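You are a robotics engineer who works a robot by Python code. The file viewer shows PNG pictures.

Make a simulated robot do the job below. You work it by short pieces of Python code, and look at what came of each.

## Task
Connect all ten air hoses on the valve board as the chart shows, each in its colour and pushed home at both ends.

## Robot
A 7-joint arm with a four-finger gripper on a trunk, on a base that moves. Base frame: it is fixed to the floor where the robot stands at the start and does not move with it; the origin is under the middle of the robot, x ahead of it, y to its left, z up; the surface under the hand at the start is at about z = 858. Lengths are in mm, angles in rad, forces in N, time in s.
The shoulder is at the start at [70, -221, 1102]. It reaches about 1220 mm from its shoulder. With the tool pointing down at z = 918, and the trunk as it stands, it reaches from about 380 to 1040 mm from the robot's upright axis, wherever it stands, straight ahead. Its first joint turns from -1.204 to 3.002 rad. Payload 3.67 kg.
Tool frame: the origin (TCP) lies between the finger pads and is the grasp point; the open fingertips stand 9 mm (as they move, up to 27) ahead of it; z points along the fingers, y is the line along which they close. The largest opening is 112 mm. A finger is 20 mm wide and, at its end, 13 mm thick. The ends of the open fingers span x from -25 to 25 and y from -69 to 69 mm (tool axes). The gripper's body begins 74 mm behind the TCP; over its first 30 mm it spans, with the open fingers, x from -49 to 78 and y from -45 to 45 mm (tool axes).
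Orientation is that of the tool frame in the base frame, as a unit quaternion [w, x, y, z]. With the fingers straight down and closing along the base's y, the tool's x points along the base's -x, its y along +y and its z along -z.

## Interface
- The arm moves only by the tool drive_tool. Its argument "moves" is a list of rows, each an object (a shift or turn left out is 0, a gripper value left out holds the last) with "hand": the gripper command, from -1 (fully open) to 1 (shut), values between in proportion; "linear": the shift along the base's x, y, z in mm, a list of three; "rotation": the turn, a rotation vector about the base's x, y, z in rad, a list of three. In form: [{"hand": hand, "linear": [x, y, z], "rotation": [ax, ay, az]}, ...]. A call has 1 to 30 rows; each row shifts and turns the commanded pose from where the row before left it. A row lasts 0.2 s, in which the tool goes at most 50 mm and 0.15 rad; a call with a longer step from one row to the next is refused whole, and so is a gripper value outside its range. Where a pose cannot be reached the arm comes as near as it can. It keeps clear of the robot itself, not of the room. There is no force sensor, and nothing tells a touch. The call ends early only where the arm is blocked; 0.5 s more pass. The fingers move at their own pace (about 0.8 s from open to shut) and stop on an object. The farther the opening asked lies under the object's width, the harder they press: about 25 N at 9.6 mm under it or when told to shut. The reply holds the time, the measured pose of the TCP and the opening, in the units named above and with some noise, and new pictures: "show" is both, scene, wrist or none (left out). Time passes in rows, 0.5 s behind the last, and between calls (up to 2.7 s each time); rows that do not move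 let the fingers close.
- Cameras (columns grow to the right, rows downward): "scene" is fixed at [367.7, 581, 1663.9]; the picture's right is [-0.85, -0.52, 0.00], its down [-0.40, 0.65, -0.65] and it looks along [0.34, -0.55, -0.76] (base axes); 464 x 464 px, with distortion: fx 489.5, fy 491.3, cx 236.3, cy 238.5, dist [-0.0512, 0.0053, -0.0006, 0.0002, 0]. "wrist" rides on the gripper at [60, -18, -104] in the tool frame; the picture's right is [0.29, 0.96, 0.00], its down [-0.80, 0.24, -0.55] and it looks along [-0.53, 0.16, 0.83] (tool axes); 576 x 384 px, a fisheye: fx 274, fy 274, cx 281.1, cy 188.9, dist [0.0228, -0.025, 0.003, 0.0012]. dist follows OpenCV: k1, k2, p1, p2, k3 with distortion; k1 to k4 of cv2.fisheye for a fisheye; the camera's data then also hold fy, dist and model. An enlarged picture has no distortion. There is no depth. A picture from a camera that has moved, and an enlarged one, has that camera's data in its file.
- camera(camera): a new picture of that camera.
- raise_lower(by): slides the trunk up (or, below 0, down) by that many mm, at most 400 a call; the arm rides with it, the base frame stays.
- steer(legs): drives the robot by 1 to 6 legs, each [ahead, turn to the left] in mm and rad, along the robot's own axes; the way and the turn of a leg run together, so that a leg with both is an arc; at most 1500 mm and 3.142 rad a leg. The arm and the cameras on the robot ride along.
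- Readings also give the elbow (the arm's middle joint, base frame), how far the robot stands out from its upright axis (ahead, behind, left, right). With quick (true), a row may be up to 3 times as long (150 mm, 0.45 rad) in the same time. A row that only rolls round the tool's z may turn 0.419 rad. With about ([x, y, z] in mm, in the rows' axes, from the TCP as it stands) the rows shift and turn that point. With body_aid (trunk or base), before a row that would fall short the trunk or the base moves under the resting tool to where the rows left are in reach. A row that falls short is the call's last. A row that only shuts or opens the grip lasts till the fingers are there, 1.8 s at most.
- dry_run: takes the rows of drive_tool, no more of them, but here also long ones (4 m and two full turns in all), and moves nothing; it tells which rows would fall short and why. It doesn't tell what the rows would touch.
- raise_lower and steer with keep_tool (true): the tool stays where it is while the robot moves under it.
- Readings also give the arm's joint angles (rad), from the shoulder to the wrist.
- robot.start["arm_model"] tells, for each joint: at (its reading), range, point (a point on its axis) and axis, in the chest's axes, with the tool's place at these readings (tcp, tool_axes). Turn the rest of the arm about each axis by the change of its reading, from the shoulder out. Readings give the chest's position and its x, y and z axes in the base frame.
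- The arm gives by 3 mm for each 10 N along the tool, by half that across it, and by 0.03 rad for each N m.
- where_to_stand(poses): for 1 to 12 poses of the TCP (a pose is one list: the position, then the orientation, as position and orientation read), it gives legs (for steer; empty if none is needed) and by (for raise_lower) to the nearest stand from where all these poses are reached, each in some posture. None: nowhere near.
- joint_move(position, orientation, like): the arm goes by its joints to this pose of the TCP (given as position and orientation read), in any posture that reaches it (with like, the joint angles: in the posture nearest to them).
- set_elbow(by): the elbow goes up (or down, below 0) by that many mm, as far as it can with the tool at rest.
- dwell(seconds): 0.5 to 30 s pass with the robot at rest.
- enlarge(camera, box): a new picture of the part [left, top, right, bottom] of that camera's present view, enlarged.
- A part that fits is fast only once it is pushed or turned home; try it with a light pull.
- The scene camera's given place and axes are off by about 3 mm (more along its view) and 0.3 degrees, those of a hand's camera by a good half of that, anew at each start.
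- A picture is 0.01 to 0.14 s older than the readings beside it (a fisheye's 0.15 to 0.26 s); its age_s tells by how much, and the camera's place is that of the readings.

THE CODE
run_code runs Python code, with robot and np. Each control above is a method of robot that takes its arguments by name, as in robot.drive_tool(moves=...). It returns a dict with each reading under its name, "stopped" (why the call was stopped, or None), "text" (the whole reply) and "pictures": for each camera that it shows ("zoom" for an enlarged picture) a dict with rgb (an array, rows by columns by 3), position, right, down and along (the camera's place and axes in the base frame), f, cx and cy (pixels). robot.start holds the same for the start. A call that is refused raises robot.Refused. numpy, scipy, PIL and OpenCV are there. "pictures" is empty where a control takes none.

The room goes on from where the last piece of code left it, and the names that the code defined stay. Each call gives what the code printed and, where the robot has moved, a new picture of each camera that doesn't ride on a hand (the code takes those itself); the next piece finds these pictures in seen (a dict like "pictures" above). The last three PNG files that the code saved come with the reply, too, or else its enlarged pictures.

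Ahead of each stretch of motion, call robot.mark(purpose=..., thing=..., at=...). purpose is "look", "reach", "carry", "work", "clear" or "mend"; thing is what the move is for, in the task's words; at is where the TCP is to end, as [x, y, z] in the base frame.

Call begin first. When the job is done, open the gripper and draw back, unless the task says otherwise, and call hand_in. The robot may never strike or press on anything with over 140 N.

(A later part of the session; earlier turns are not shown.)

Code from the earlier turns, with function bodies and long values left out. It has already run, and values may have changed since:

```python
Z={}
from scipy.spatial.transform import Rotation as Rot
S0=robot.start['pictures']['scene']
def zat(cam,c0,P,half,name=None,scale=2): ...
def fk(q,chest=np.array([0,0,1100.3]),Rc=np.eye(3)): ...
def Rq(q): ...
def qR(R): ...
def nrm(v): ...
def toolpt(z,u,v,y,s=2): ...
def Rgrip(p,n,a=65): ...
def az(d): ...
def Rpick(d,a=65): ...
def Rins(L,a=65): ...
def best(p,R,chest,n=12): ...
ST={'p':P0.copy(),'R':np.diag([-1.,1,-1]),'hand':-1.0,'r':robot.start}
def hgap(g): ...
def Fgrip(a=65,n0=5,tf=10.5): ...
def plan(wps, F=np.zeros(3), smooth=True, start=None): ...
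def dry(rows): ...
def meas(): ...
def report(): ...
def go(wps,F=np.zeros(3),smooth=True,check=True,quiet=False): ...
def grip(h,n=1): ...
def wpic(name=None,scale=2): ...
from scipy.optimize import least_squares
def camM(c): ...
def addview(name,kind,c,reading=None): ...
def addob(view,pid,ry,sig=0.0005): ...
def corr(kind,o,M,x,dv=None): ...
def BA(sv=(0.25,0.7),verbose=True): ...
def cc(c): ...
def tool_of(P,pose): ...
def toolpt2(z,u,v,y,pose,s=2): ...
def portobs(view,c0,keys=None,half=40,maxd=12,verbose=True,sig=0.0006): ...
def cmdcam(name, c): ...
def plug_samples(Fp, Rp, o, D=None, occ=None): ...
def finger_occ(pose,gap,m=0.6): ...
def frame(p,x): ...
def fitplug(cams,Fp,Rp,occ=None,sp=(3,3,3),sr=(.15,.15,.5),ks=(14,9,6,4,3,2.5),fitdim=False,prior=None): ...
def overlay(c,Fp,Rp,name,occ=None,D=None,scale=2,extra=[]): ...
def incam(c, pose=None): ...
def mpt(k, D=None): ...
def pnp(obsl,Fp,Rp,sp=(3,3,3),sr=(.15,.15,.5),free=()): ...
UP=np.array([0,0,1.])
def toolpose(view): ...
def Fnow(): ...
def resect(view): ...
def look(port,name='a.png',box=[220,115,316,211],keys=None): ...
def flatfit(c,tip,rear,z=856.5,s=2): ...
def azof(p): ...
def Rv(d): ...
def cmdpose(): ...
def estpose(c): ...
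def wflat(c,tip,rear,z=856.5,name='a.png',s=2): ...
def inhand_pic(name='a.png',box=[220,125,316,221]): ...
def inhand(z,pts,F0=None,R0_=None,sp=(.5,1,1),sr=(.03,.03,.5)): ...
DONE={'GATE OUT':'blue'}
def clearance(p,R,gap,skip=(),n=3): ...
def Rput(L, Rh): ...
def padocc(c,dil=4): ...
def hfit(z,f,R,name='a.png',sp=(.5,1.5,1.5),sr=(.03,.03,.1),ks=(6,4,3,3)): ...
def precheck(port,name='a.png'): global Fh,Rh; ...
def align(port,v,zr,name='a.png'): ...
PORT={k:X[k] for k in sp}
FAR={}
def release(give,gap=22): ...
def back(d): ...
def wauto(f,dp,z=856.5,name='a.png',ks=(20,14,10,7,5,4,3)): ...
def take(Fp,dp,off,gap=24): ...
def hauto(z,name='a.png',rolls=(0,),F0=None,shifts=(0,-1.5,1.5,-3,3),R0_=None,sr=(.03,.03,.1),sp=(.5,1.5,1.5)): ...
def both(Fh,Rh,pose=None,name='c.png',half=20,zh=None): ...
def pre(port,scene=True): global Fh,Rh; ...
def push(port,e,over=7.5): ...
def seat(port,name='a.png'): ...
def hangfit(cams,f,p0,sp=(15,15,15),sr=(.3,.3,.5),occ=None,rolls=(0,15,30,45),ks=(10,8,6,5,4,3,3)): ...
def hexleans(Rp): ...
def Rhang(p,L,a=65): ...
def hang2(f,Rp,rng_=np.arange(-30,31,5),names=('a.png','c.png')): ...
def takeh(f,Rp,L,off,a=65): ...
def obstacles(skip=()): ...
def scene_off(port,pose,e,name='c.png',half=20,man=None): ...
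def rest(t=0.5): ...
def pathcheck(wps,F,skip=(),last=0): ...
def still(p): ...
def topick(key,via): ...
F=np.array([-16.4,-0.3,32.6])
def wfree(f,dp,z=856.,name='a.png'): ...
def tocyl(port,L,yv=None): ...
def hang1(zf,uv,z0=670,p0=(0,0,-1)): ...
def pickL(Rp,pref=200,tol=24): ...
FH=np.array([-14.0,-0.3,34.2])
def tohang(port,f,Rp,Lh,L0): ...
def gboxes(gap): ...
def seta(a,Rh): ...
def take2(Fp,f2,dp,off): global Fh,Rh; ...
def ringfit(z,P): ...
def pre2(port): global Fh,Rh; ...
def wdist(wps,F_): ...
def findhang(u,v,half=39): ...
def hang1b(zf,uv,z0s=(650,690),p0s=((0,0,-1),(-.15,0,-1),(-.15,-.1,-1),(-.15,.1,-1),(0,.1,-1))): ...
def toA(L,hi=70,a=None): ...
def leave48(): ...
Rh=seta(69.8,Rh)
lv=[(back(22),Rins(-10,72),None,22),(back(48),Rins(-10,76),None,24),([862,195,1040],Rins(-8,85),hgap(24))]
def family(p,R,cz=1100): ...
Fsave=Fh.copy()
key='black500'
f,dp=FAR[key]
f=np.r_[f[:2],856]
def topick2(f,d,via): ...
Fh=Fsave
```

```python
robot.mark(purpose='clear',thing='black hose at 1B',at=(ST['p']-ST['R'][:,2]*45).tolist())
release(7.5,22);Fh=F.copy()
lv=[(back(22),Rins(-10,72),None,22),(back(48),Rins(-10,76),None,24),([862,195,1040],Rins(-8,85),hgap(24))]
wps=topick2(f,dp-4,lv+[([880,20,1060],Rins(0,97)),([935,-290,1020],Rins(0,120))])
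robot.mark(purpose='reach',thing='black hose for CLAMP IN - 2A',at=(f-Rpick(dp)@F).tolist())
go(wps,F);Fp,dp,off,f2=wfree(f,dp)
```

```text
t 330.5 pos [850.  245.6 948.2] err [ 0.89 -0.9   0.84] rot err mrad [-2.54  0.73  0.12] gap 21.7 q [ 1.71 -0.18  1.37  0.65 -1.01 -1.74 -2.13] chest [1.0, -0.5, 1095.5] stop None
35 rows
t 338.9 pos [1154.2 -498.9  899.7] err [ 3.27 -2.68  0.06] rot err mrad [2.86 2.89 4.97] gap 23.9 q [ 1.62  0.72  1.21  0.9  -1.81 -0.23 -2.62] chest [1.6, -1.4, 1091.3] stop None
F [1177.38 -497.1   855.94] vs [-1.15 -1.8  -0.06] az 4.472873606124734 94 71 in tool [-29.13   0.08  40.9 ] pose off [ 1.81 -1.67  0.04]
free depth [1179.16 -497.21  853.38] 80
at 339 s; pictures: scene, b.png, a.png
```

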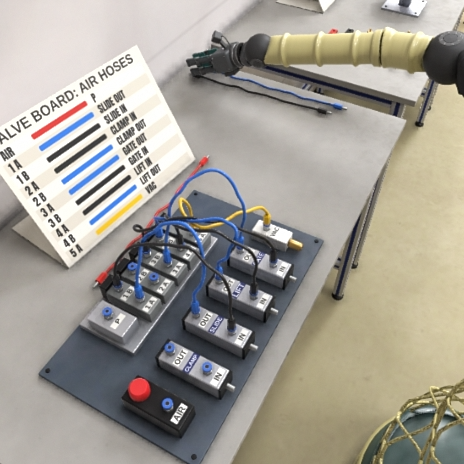

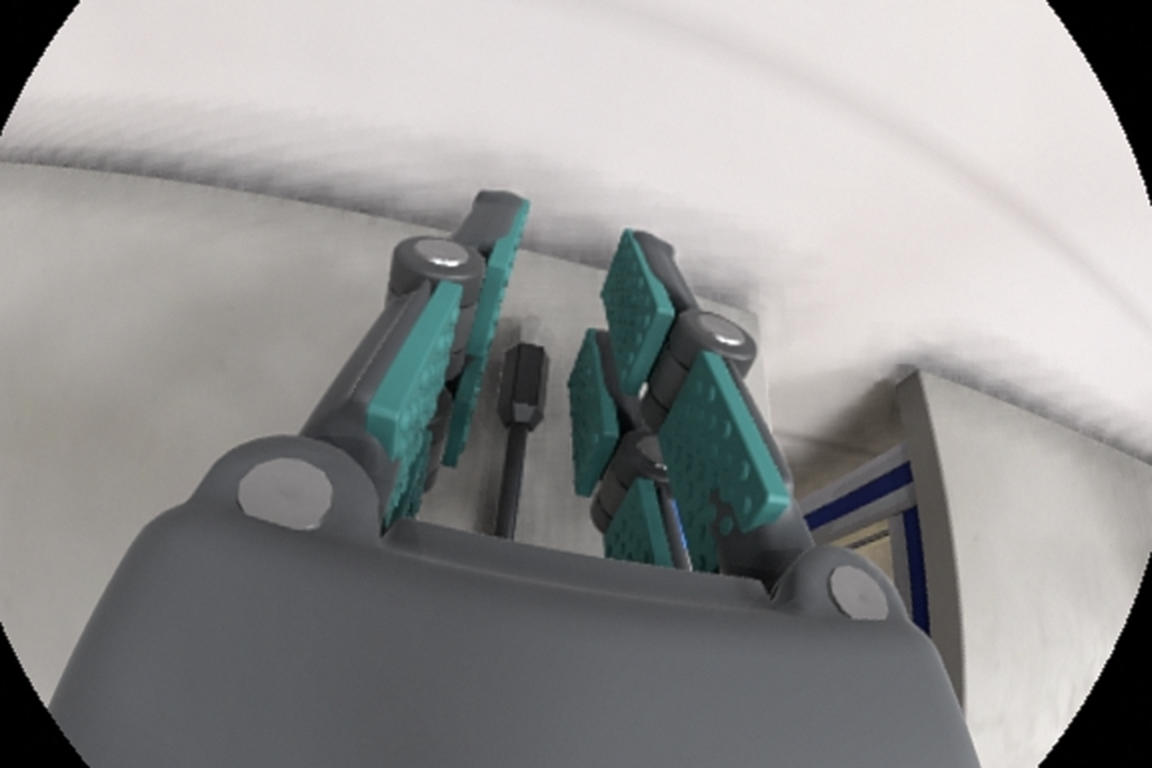

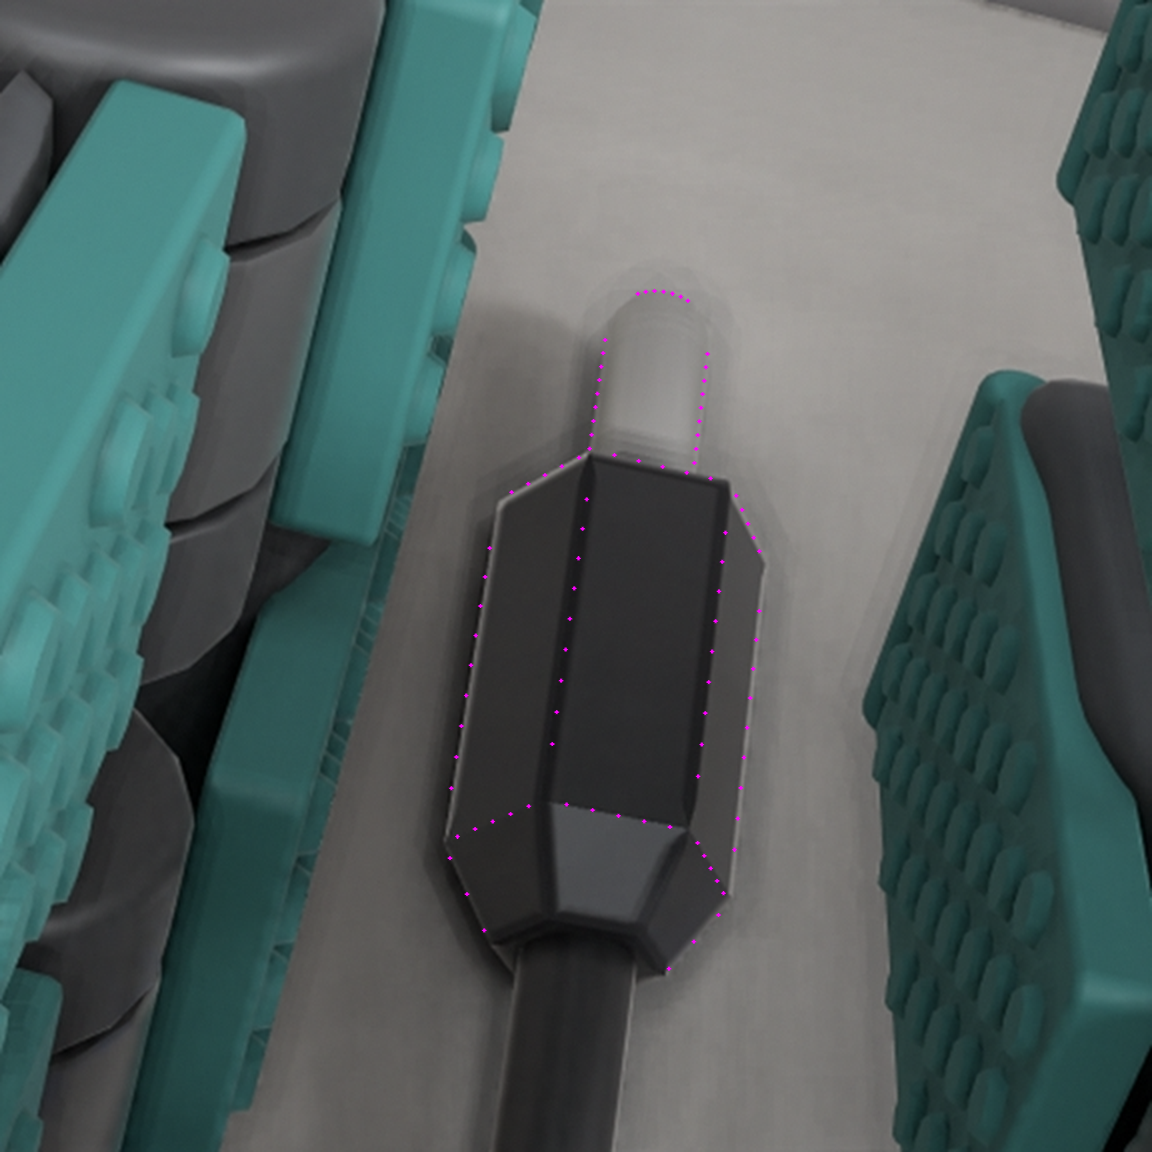

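```python
take2(Fp+[0,-.4,0],f2+[0,-.4,0],2.2,off)
port='CLAMP IN';P=PORT[port]
for L in (20,30,36,45,55): R=Rput(L,Rh);print(L,clearance(P-R@Fh,R,23,[port]))
L0=42;wps=tocyl(port,L0);R=Rput(L0,Rh)
wps=wps[:4]+[([535,200,1110],Rput(18,Rh)),([552,288,1020],Rput(L0-10,Rh)),(P+[-6,0,50],R,None,35),(P+UP*23,None,None,15),still(P+UP*23)]
pathcheck(wps+[(P-UP*8,None,None,10)],Fh,[port]);print([np.round(w[0]) for w in wps])
```

```text
5 rows
t 340.1 pos [1155.8 -498.4  884.3] err [ 2.1  -1.36  0.79] rot err mrad [2.94 5.66 1.48] gap 23.9 q [ 1.6   0.7   1.2   0.87 -1.74 -0.21 -2.69] chest [1.7, -1.4, 1091.3] stop None
t 340.7 pos [1155.7 -498.1  884.4] err [ 2.   -1.06  0.89] rot err mrad [ 4.07  2.92 -0.2 ] gap 15.2 q [ 1.6   0.7   1.2   0.87 -1.74 -0.21 -2.69] chest [1.8, -1.4, 1091.3] stop None
edge Fh [-18.03  -0.11  35.46] a 64.5 side -1.4 62 52 [0.04 0.36 0.29]
[-16.7   -0.37  33.02]
20 [(('tip', 'CLAMP OUT'), 15.0), (('knuckle', 'CLAMP OUT'), 23.4), (('knuckle', 'red knob'), 33.8)]
30 [(('tip', 'CLAMP OUT'), 12.4), (('knuckle', 'CLAMP OUT'), 22.9), (('knuckle', 'AIR'), 30.6)]
36 [(('tip', 'CLAMP OUT'), 13.3), (('knuckle', 'CLAMP OUT'), 22.9), (('knuckle', 'AIR'), 26.5)]
45 [(('tip', 'CLAMP OUT'), 17.6), (('knuckle', 'AIR'), 23.0), (('knuckle', 'CLAMP OUT'), 24.1)]
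55 [(('knuckle', 'AIR'), 23.5), (('tip', 'AIR'), 23.7), (('tip', 'CLAMP OUT'), 24.6)]
49 rows; [('CLAMP OUT', (17.1, 'knuckle', 49)), ('AIR', (21.0, 'knuckle', 49)), ('wall', (38.6, 'tip', 1))] ; would fall short: row 3, 4, 5, 6 (row 3: joint 7 at its end (1 is at the shoulder); short by 13.0 mm and 0.052 rad; another posture of the arm reaches the last pose; with body_aid the robot looks for a place from which the rows are in reach)
[array([1169., -496.,  904.]), array([1027., -486., 1100.]), array([ 790, -320, 1185]), array([ 590, -110, 1175]), array([ 535,  200, 1110]), array([ 552,  288, 1020]), array([590., 296., 962.]), array([596., 296., 935.]), array([596., 296., 935.])]
at 341 s; pictures: scene, 1032_zoom.png
```

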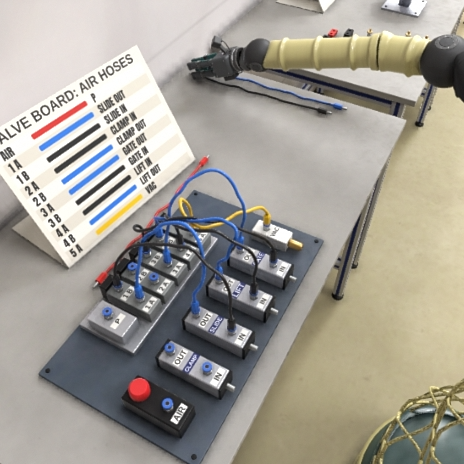

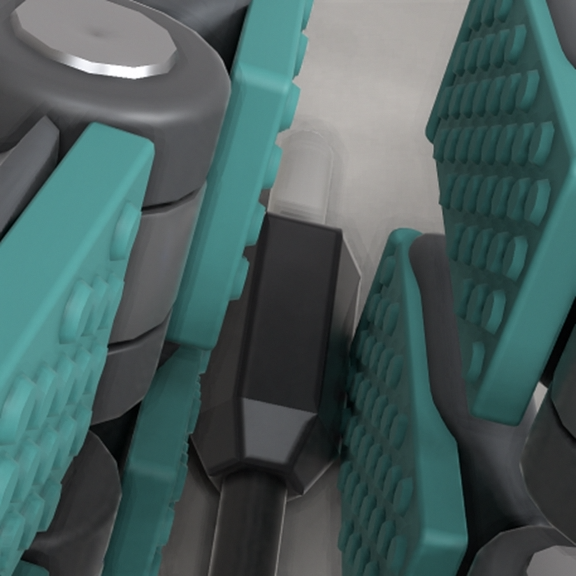

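```python
f=Fnow()
for y1,y2 in((-2,-8),(-4,-12),(-6,-20)):
    w=[(f+[-8,5,50],Rpick(y1,59),None,30),([f[0]-150,f[1]+50,1100],Rins(y2,100)),([790,-320,1185],Rins(y2/2,72))]+wps[3:]
    pathcheck(w+[(P-UP*8,None,None,10)],Fh,[port])
```

```text
48 rows; [('CLAMP OUT', (17.1, 'knuckle', 48)), ('AIR', (21.0, 'knuckle', 48)), ('wall', (38.4, 'tip', 1))] ; every row is in reach
48 rows; [('CLAMP OUT', (17.1, 'knuckle', 48)), ('AIR', (21.0, 'knuckle', 48)), ('wall', (38.3, 'tip', 1))] ; every row is in reach
48 rows; [('CLAMP OUT', (17.1, 'knuckle', 48)), ('AIR', (21.0, 'knuckle', 48)), ('wall', (38.2, 'tip', 1))] ; every row is in reach
at 341 s; pictures: scene
```

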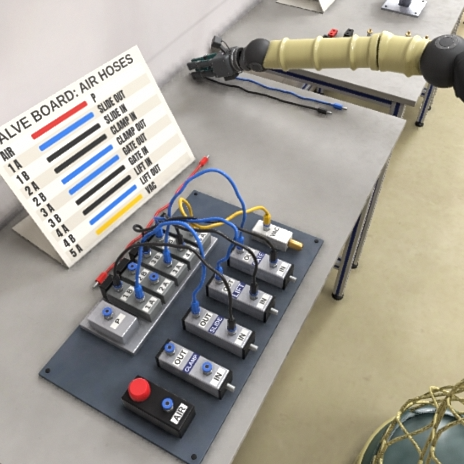

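```python
y1,y2=-4,-12
wps=[(f+[-8,5,50],Rpick(y1,59),None,30),([f[0]-150,f[1]+50,1100],Rins(y2,100)),([790,-320,1185],Rins(y2/2,72))]+wps[3:]
robot.mark(purpose='carry',thing='black hose to CLAMP IN',at=(P-R@Fh).tolist())
go(wps,Fh);e,ej,pose=pre2(port)
```

```text
44 rows
t 350.8 pos [619.4 312.8 959.3] err [ 1.57 -2.    1.06] rot err mrad [ 6.98  0.2  -3.25] gap 15.2 q [ 1.99 -0.25  1.15  1.22 -0.76 -1.63 -2.62] chest [0.3, -0.5, 1100.5] stop None
V43 ['2A', 'CLAMP OUT', 'AIR']
edge Fh [-16.92  -0.17  33.67] a 63.8 side -1.0 47 35 [0.03 0.33 0.26]
edge Fh [-16.98  -0.13  33.82] a 63.6 side -1.0 47 40 [0.03 0.32 0.24]
wrist depth vs prior 0.9
ring [ 0.32 -1.  ] 26 [ 0.08 -0.17]
tip-port [ 3.   -1.75  8.66]
off cmd [ 3.34 -1.94  0.79] axis [-0.01  0.02 -1.  ]
scene shift px [-17.   9.] score 8.3 vs 3.6 n 35 ring [-0.71 -0.78] 45 joint e [ 3.6  -0.88  9.44] scene resid [ 0.2  -0.59  0.3 ]
at 353 s; pictures: scene, a.png, c.png
```

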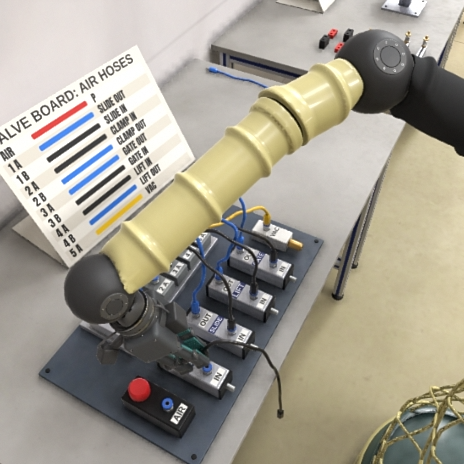

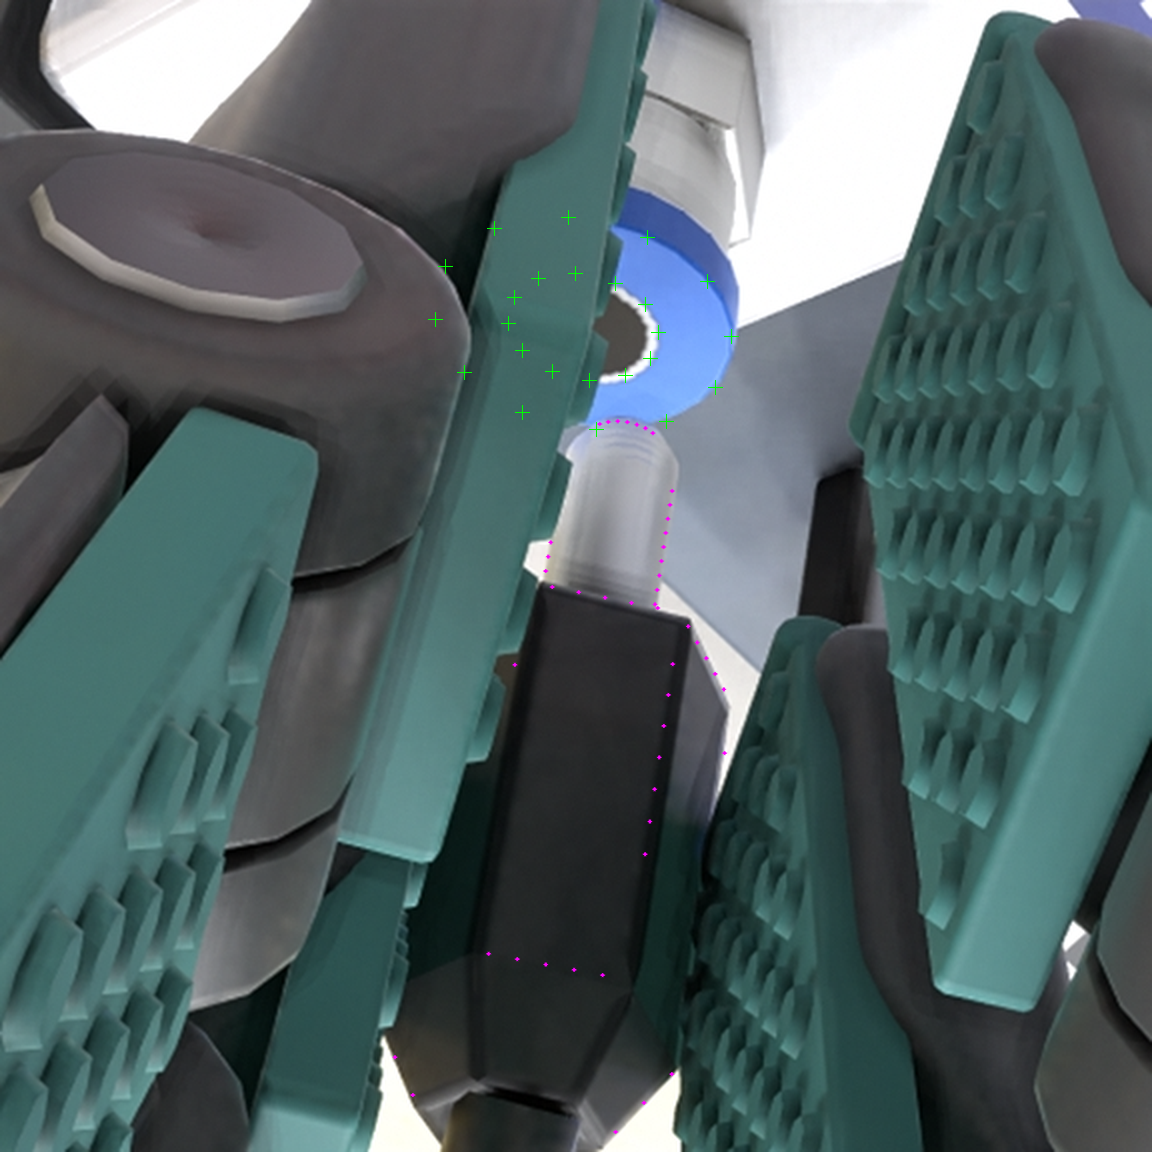

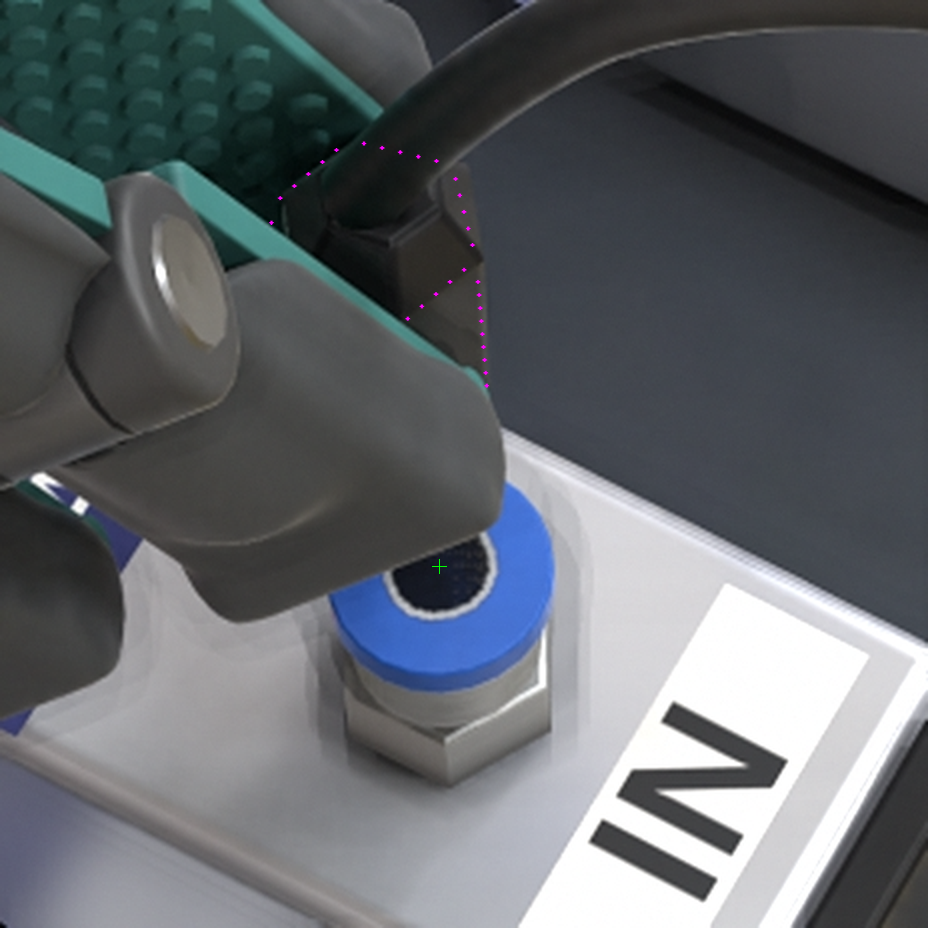

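```python
ej=(e+ej)/2+pose[1][:,1]*0.2
Fh=Fh+pose[1].T@(ej-e); push(port,ej); give=seat(port)
findhang(280,415)
```

```text
12 rows
t 355.6 pos [615.8 316.8 935.4] err [1.4  0.53 8.42] rot err mrad [-5.12 11.12  0.5 ] gap 15.2 q [ 1.96 -0.26  1.13  1.21 -0.77 -1.63 -2.61] chest [0.2, 0.6, 1100.1] stop None
edge Fh [-17.07  -0.11  34.1 ] a 62.8 side -1.0 59 37 [0.04 0.33 0.26]
give [ 3.38 -1.77  7.73] port in tool [-16.31  -0.32  32.64] gap by ray -0.04 Fh [-16.47  -0.1   32.88] true [-16.29  -0.26  32.67]
at 356 s; pictures: scene, a.png, c.png
```

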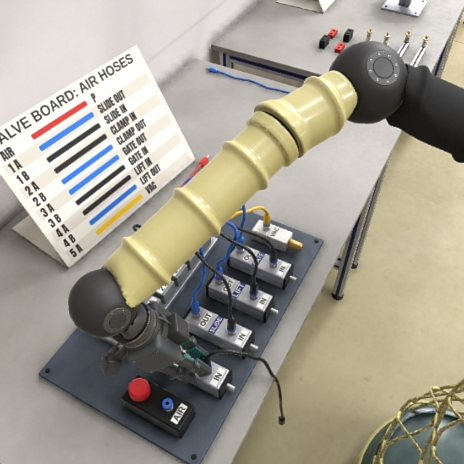

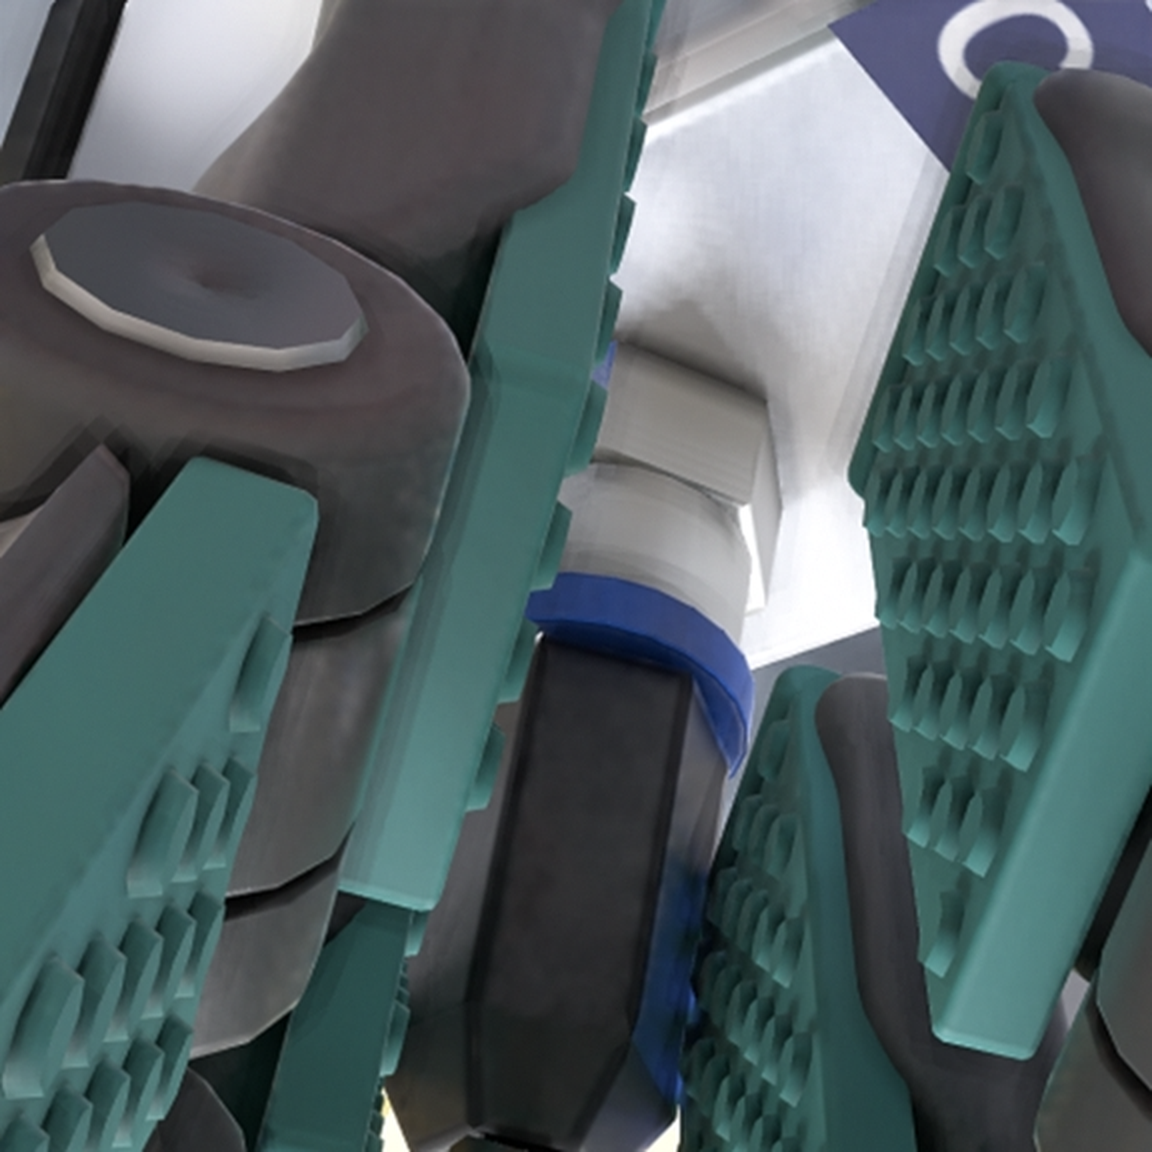

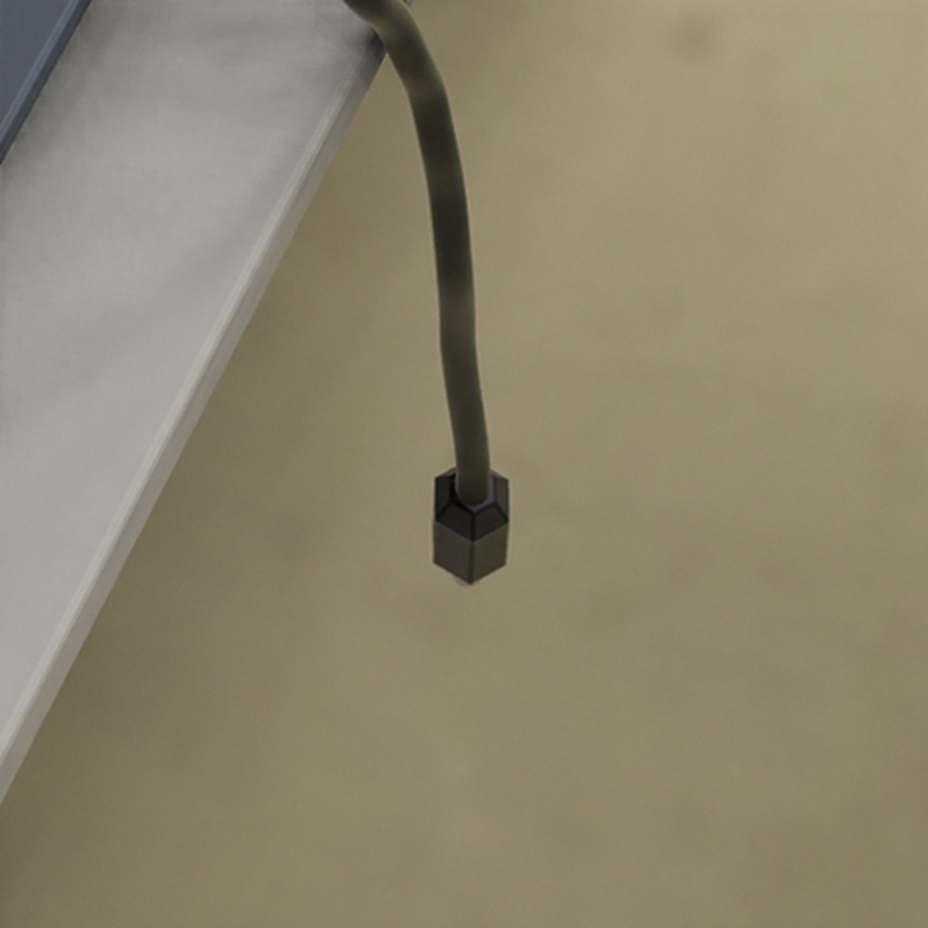

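```python
DONE[port]='black'
fh_,Rh_=hang1b(Z['f'],(470,547),z0s=(620,660))
Lh=pickL(Rh_,200,31);print(Lh)
Fsave=Fh.copy();Fh=FH.copy();wps=tohang(port,fh_,Rh_,Lh,L0);print([np.round(w[0]) for w in wps]);pathcheck(wps+[(fh_+[2,10,15],None,None,20)],FH,[port]);Fh=Fsave
P2=PORT['2A']
for a in (65,70,74,78):
  for L in (-40,0,3,6,46):
    R=Rins(L,a);p=P2-R@np.array([-14.5,0,34.3]);print(a,L,clearance(p,R,15.3,['2A'],2),clearance(p,R,21,['2A'],2))
```

```text
[477.07 214.13 636.96] [-0.04 -0.04 -1.  ] 72 70 [(26, 'v'), (56, 'f'), (86, 'v'), (116, 'f'), (146, 'v'), (176, 'f'), (206, 'v'), (236, 'f'), (266, 'v'), (296, 'f'), (326, 'v'), (356, 'f')]
206
[array([607., 310., 938.]), array([ 586.,  346., 1025.]), array([ 486.,  301., 1030.]), array([405., 234., 915.]), array([409., 224., 757.]), array([447., 199., 655.]), array([447., 199., 655.])]
38 rows; [('AIR', (20.6, 'knuckle', 1)), ('CLAMP OUT', (21.7, 'knuckle', 1)), ('edge', (30.7, 'wrist', 38))] ; every row is in reach
65 -40 [(('tip', '3A'), 4.7), (('tip', '2B'), 5.2)] [(('tip', '3A'), 1.8), (('tip', '2B'), 2.4)]
65 0 [(('tip', '2B'), 0.0), (('knuckle', '3B plug'), 8.4)] [(('tip', '2B'), 1.9), (('knuckle', '3B plug'), 5.6)]
65 3 [(('tip', '2B'), 1.8), (('knuckle', '3B plug'), 11.1)] [(('tip', '2B'), 3.7), (('knuckle', '3B plug'), 8.4)]
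65 6 [(('tip', '2B'), 0.6), (('knuckle', '1B plug'), 8.5)] [(('tip', '2B'), 1.8), (('knuckle', '1B plug'), 6.0)]
65 46 [(('tip', '1A'), 4.7), (('tip', '2B'), 4.9)] [(('tip', '1A'), 1.9), (('tip', '2B'), 2.1)]
70 -40 [(('tip', '3A'), 4.7), (('tip', '2B'), 5.2)] [(('tip', '3A'), 1.8), (('tip', '2B'), 2.4)]
70 0 [(('tip', '2B'), 1.3), (('knuckle', '3B plug'), 9.3)] [(('tip', '2B'), 2.7), (('knuckle', '3B plug'), 6.9)]
70 3 [(('tip', '2B'), 2.5), (('knuckle', '3B plug'), 12.1)] [(('tip', '2B'), 4.8), (('knuckle', '3B plug'), 9.5)]
70 6 [(('tip', '2B'), 1.0), (('knuckle', '1B plug'), 9.8)] [(('tip', '2B'), 3.0), (('knuckle', '1B plug'), 7.3)]
70 46 [(('tip', '1A'), 4.7), (('tip', '2B'), 4.9)] [(('tip', '1A'), 1.9), (('tip', '2B'), 2.1)]
74 -40 [(('tip', '3A'), 4.7), (('tip', '2B'), 5.2)] [(('tip', '3A'), 1.8), (('tip', '2B'), 2.4)]
74 0 [(('tip', '2B'), 2.2), (('knuckle', '3B plug'), 11.3)] [(('tip', '2B'), 3.3), (('knuckle', '3B plug'), 9.3)]
74 3 [(('tip', '2B'), 3.2), (('knuckle', '3B plug'), 13.5)] [(('tip', '2B'), 5.3), (('knuckle', '3B plug'), 11.2)]
74 6 [(('tip', '2B'), 1.8), (('knuckle', '1B plug'), 11.5)] [(('tip', '2B'), 3.8), (('knuckle', '1B plug'), 9.5)]
74 46 [(('tip', '1A'), 4.7), (('tip', '2B'), 4.9)] [(('tip', '1A'), 1.9), (('tip', '2B'), 2.1)]
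78 -40 [(('tip', '3A'), 4.8), (('tip', '2B'), 5.2)] [(('tip', '3A'), 2.1), (('tip', '2B'), 2.4)]
78 0 [(('tip', '2B'), 2.6), (('knuckle', '3B plug'), 14.2)] [(('tip', '2B'), 3.8), (('knuckle', '3B plug'), 12.7)]
78 3 [(('tip', '2B'), 3.8), (('knuckle', '3B plug'), 15.7)] [(('tip', '2B'), 5.7), (('knuckle', '3B plug'), 13.8)]
78 6 [(('tip', '2B'), 2.5), (('knuckle', '1B plug'), 14.2)] [(('tip', '2B'), 4.2), (('knuckle', '1B plug'), 12.6)]
78 46 [(('tip', '2B'), 4.9), (('tip', '1A'), 4.9)] [(('tip', '2B'), 2.1), (('tip', '1A'), 2.2)]
at 356 s; pictures: scene, c.png
```

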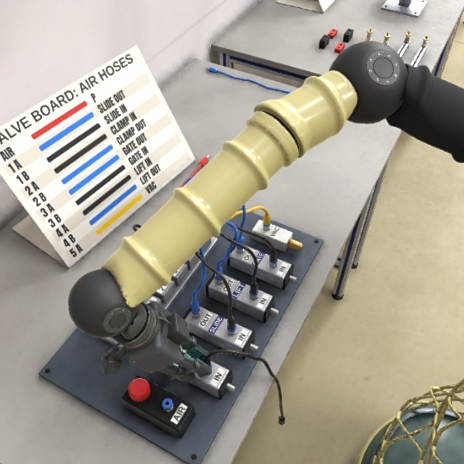

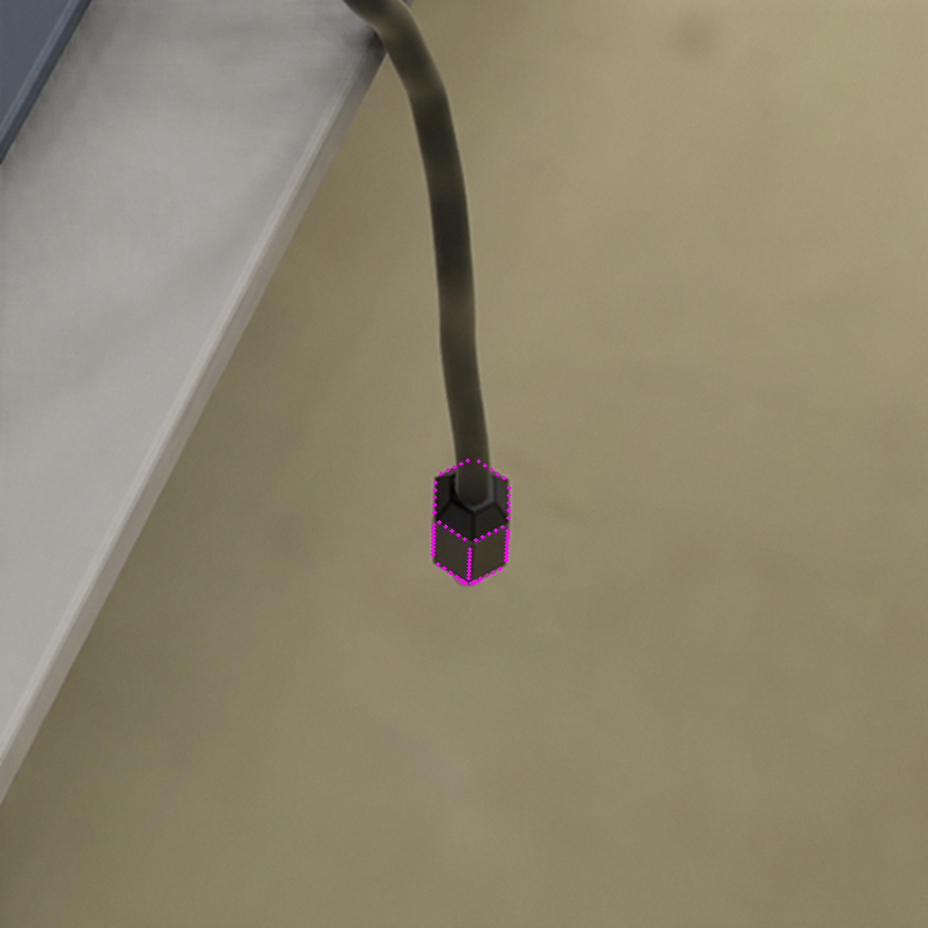

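```python
robot.mark(purpose='clear',thing='black hose at CLAMP IN',at=(ST['p']-ST['R'][:,2]*40).tolist())
release(8,23);Fh=FH.copy();wps=tohang(port,fh_,Rh_,Lh,L0)
wps[-2]=(wps[-2][0],Rhang(Rh_[:,2],Lh,69),None,42)
robot.mark(purpose='reach',thing='free end of the black hose',at=(fh_-Rhang(Rh_[:,2],Lh)@FH).tolist())
go(wps,FH);fh_,Rh_,off=hang2(fh_,Rh_)
for a in (68,70,72): pathcheck([(fh_,Rhang(Rh_[:,2],Lh,a),None,20)],FH)
```

```text
t 356.8 pos [615.8 316.9 935.2] err [1.4  0.63 1.72] rot err mrad [-1.02 -0.78 -1.79] gap 23.0 q [ 1.96 -0.26  1.13  1.22 -0.77 -1.61 -2.61] chest [0.3, 0.4, 1099.0] stop None
35 rows
t 366.7 pos [427.6 190.3 684.4] err [2.78 0.85 1.17] rot err mrad [ 1.24 -3.14  1.42] gap 37.2 q [ 1.76 -0.06  0.97  2.19 -2.13 -1.07  1.98] chest [0.5, 0.1, 1098.4] stop None
F [475.9  217.   641.53] axis [-0.03 -0.02 -1.  ] ray miss [0.67 0.67] wrist only depth diff 1.9 178 138 [(27, 'v'), (57, 'f'), (87, 'v'), (117, 'f'), (147, 'v'), (177, 'f'), (207, 'v'), (237, 'f'), (267, 'v'), (297, 'f'), (327, 'v'), (357, 'f')]
4 rows; [('edge', (28.3, 'wrist', 4))] ; every row is in reach
4 rows; [('edge', (22.4, 'wrist', 4))] ; every row is in reach
4 rows; [('edge', (16.7, 'wrist', 4))] ; every row is in reach
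at 367 s; pictures: scene, a.png, c.png
```

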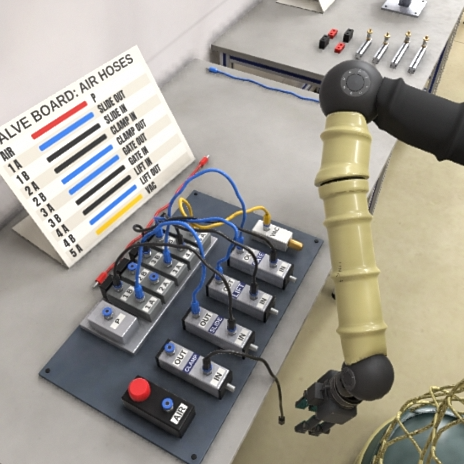

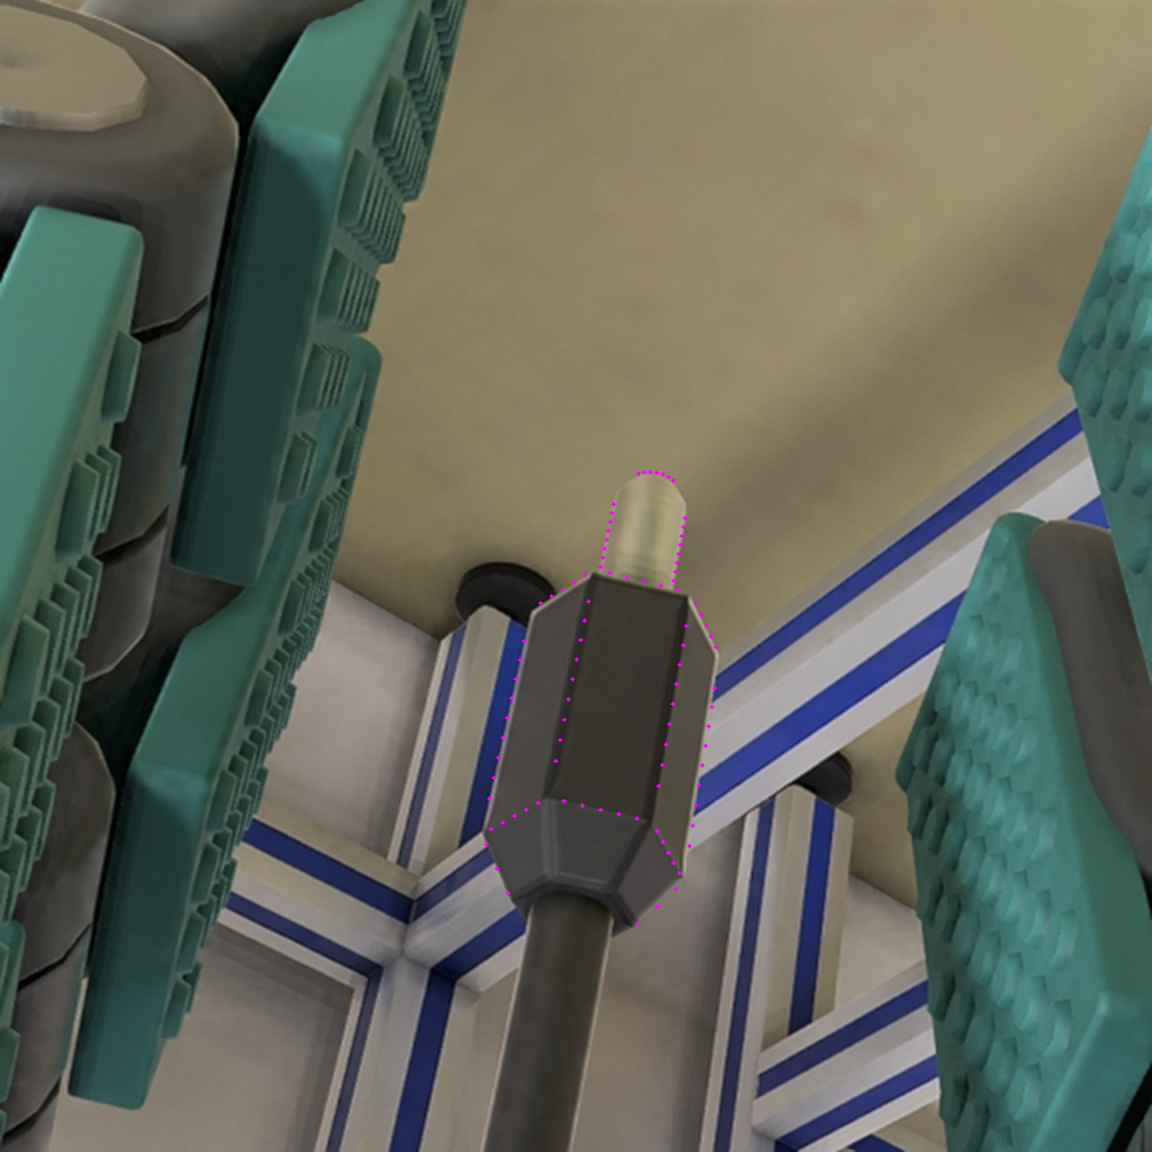

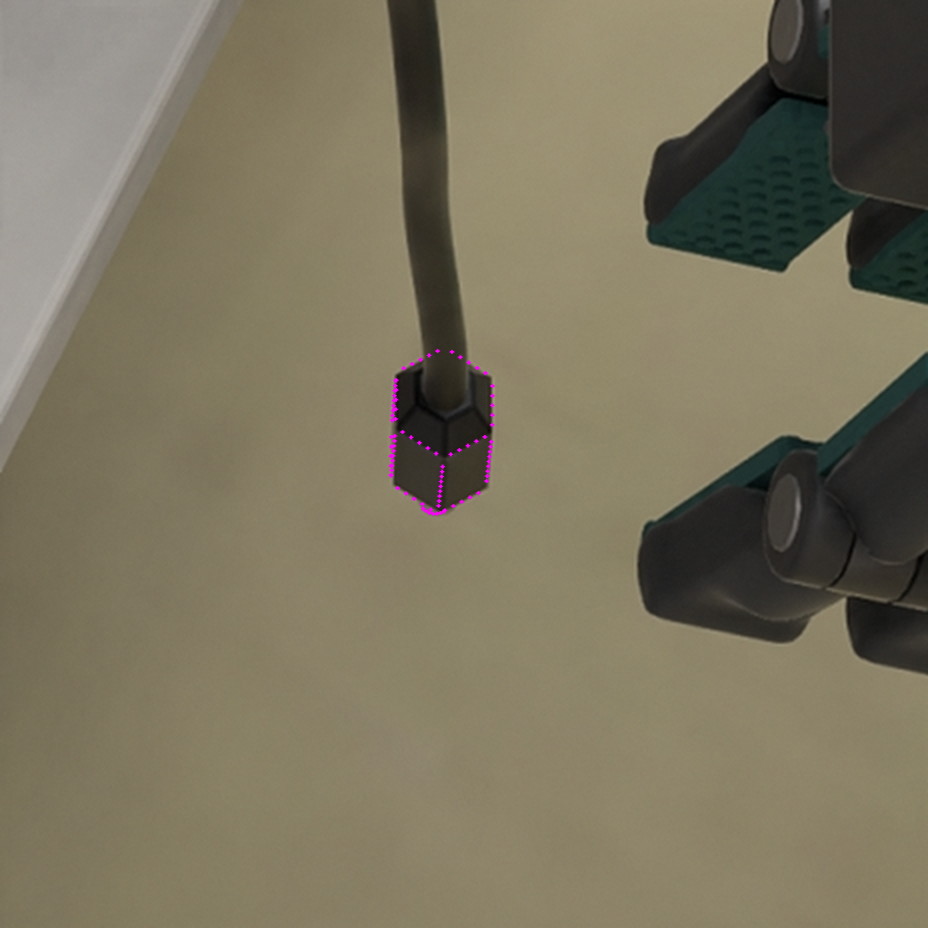

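```python
Fh,Rh=takeh(fh_,Rh_,207,off,a=70.5)
Fb=both(Fh,Rh);print(Fh,Fb)
Z['m']=zat('scene',S0,PORT['2A']+UP*60+[-40,0,0],70,'b.png')
```

```text
6 rows
t 368.5 pos [457.8 204.  671. ] err [ 4.31 -2.11  1.79] rot err mrad [-3.58  5.52 -2.38] gap 26.5 q [ 1.75 -0.06  0.95  2.11 -2.1  -1.01  1.9 ] chest [0.6, 0.2, 1098.4] stop None
t 369.1 pos [457.9 203.8 670.9] err [ 4.41 -2.31  1.69] rot err mrad [-3.58  5.52 -2.38] gap 15.2 q [ 1.75 -0.06  0.95  2.11 -2.1  -1.01  1.9 ] chest [0.5, 0.1, 1098.4] stop None
edge Fh [-14.93  -0.65  33.64] a 70.5 side -0.0 43 37 [0.33 0.12 0.34]
depth shift 0.0 score [ 7.  8. 11.  9. 10. 12.  7.  6.  9. 13. 21. 15.  4.  4.  3.  4.  3.  3.  3.  2.  2.] n 45
[-14.93  -0.65  33.64] [-14.93  -0.65  33.64]
at 369 s; pictures: scene, a.png, c.png, b.png
```

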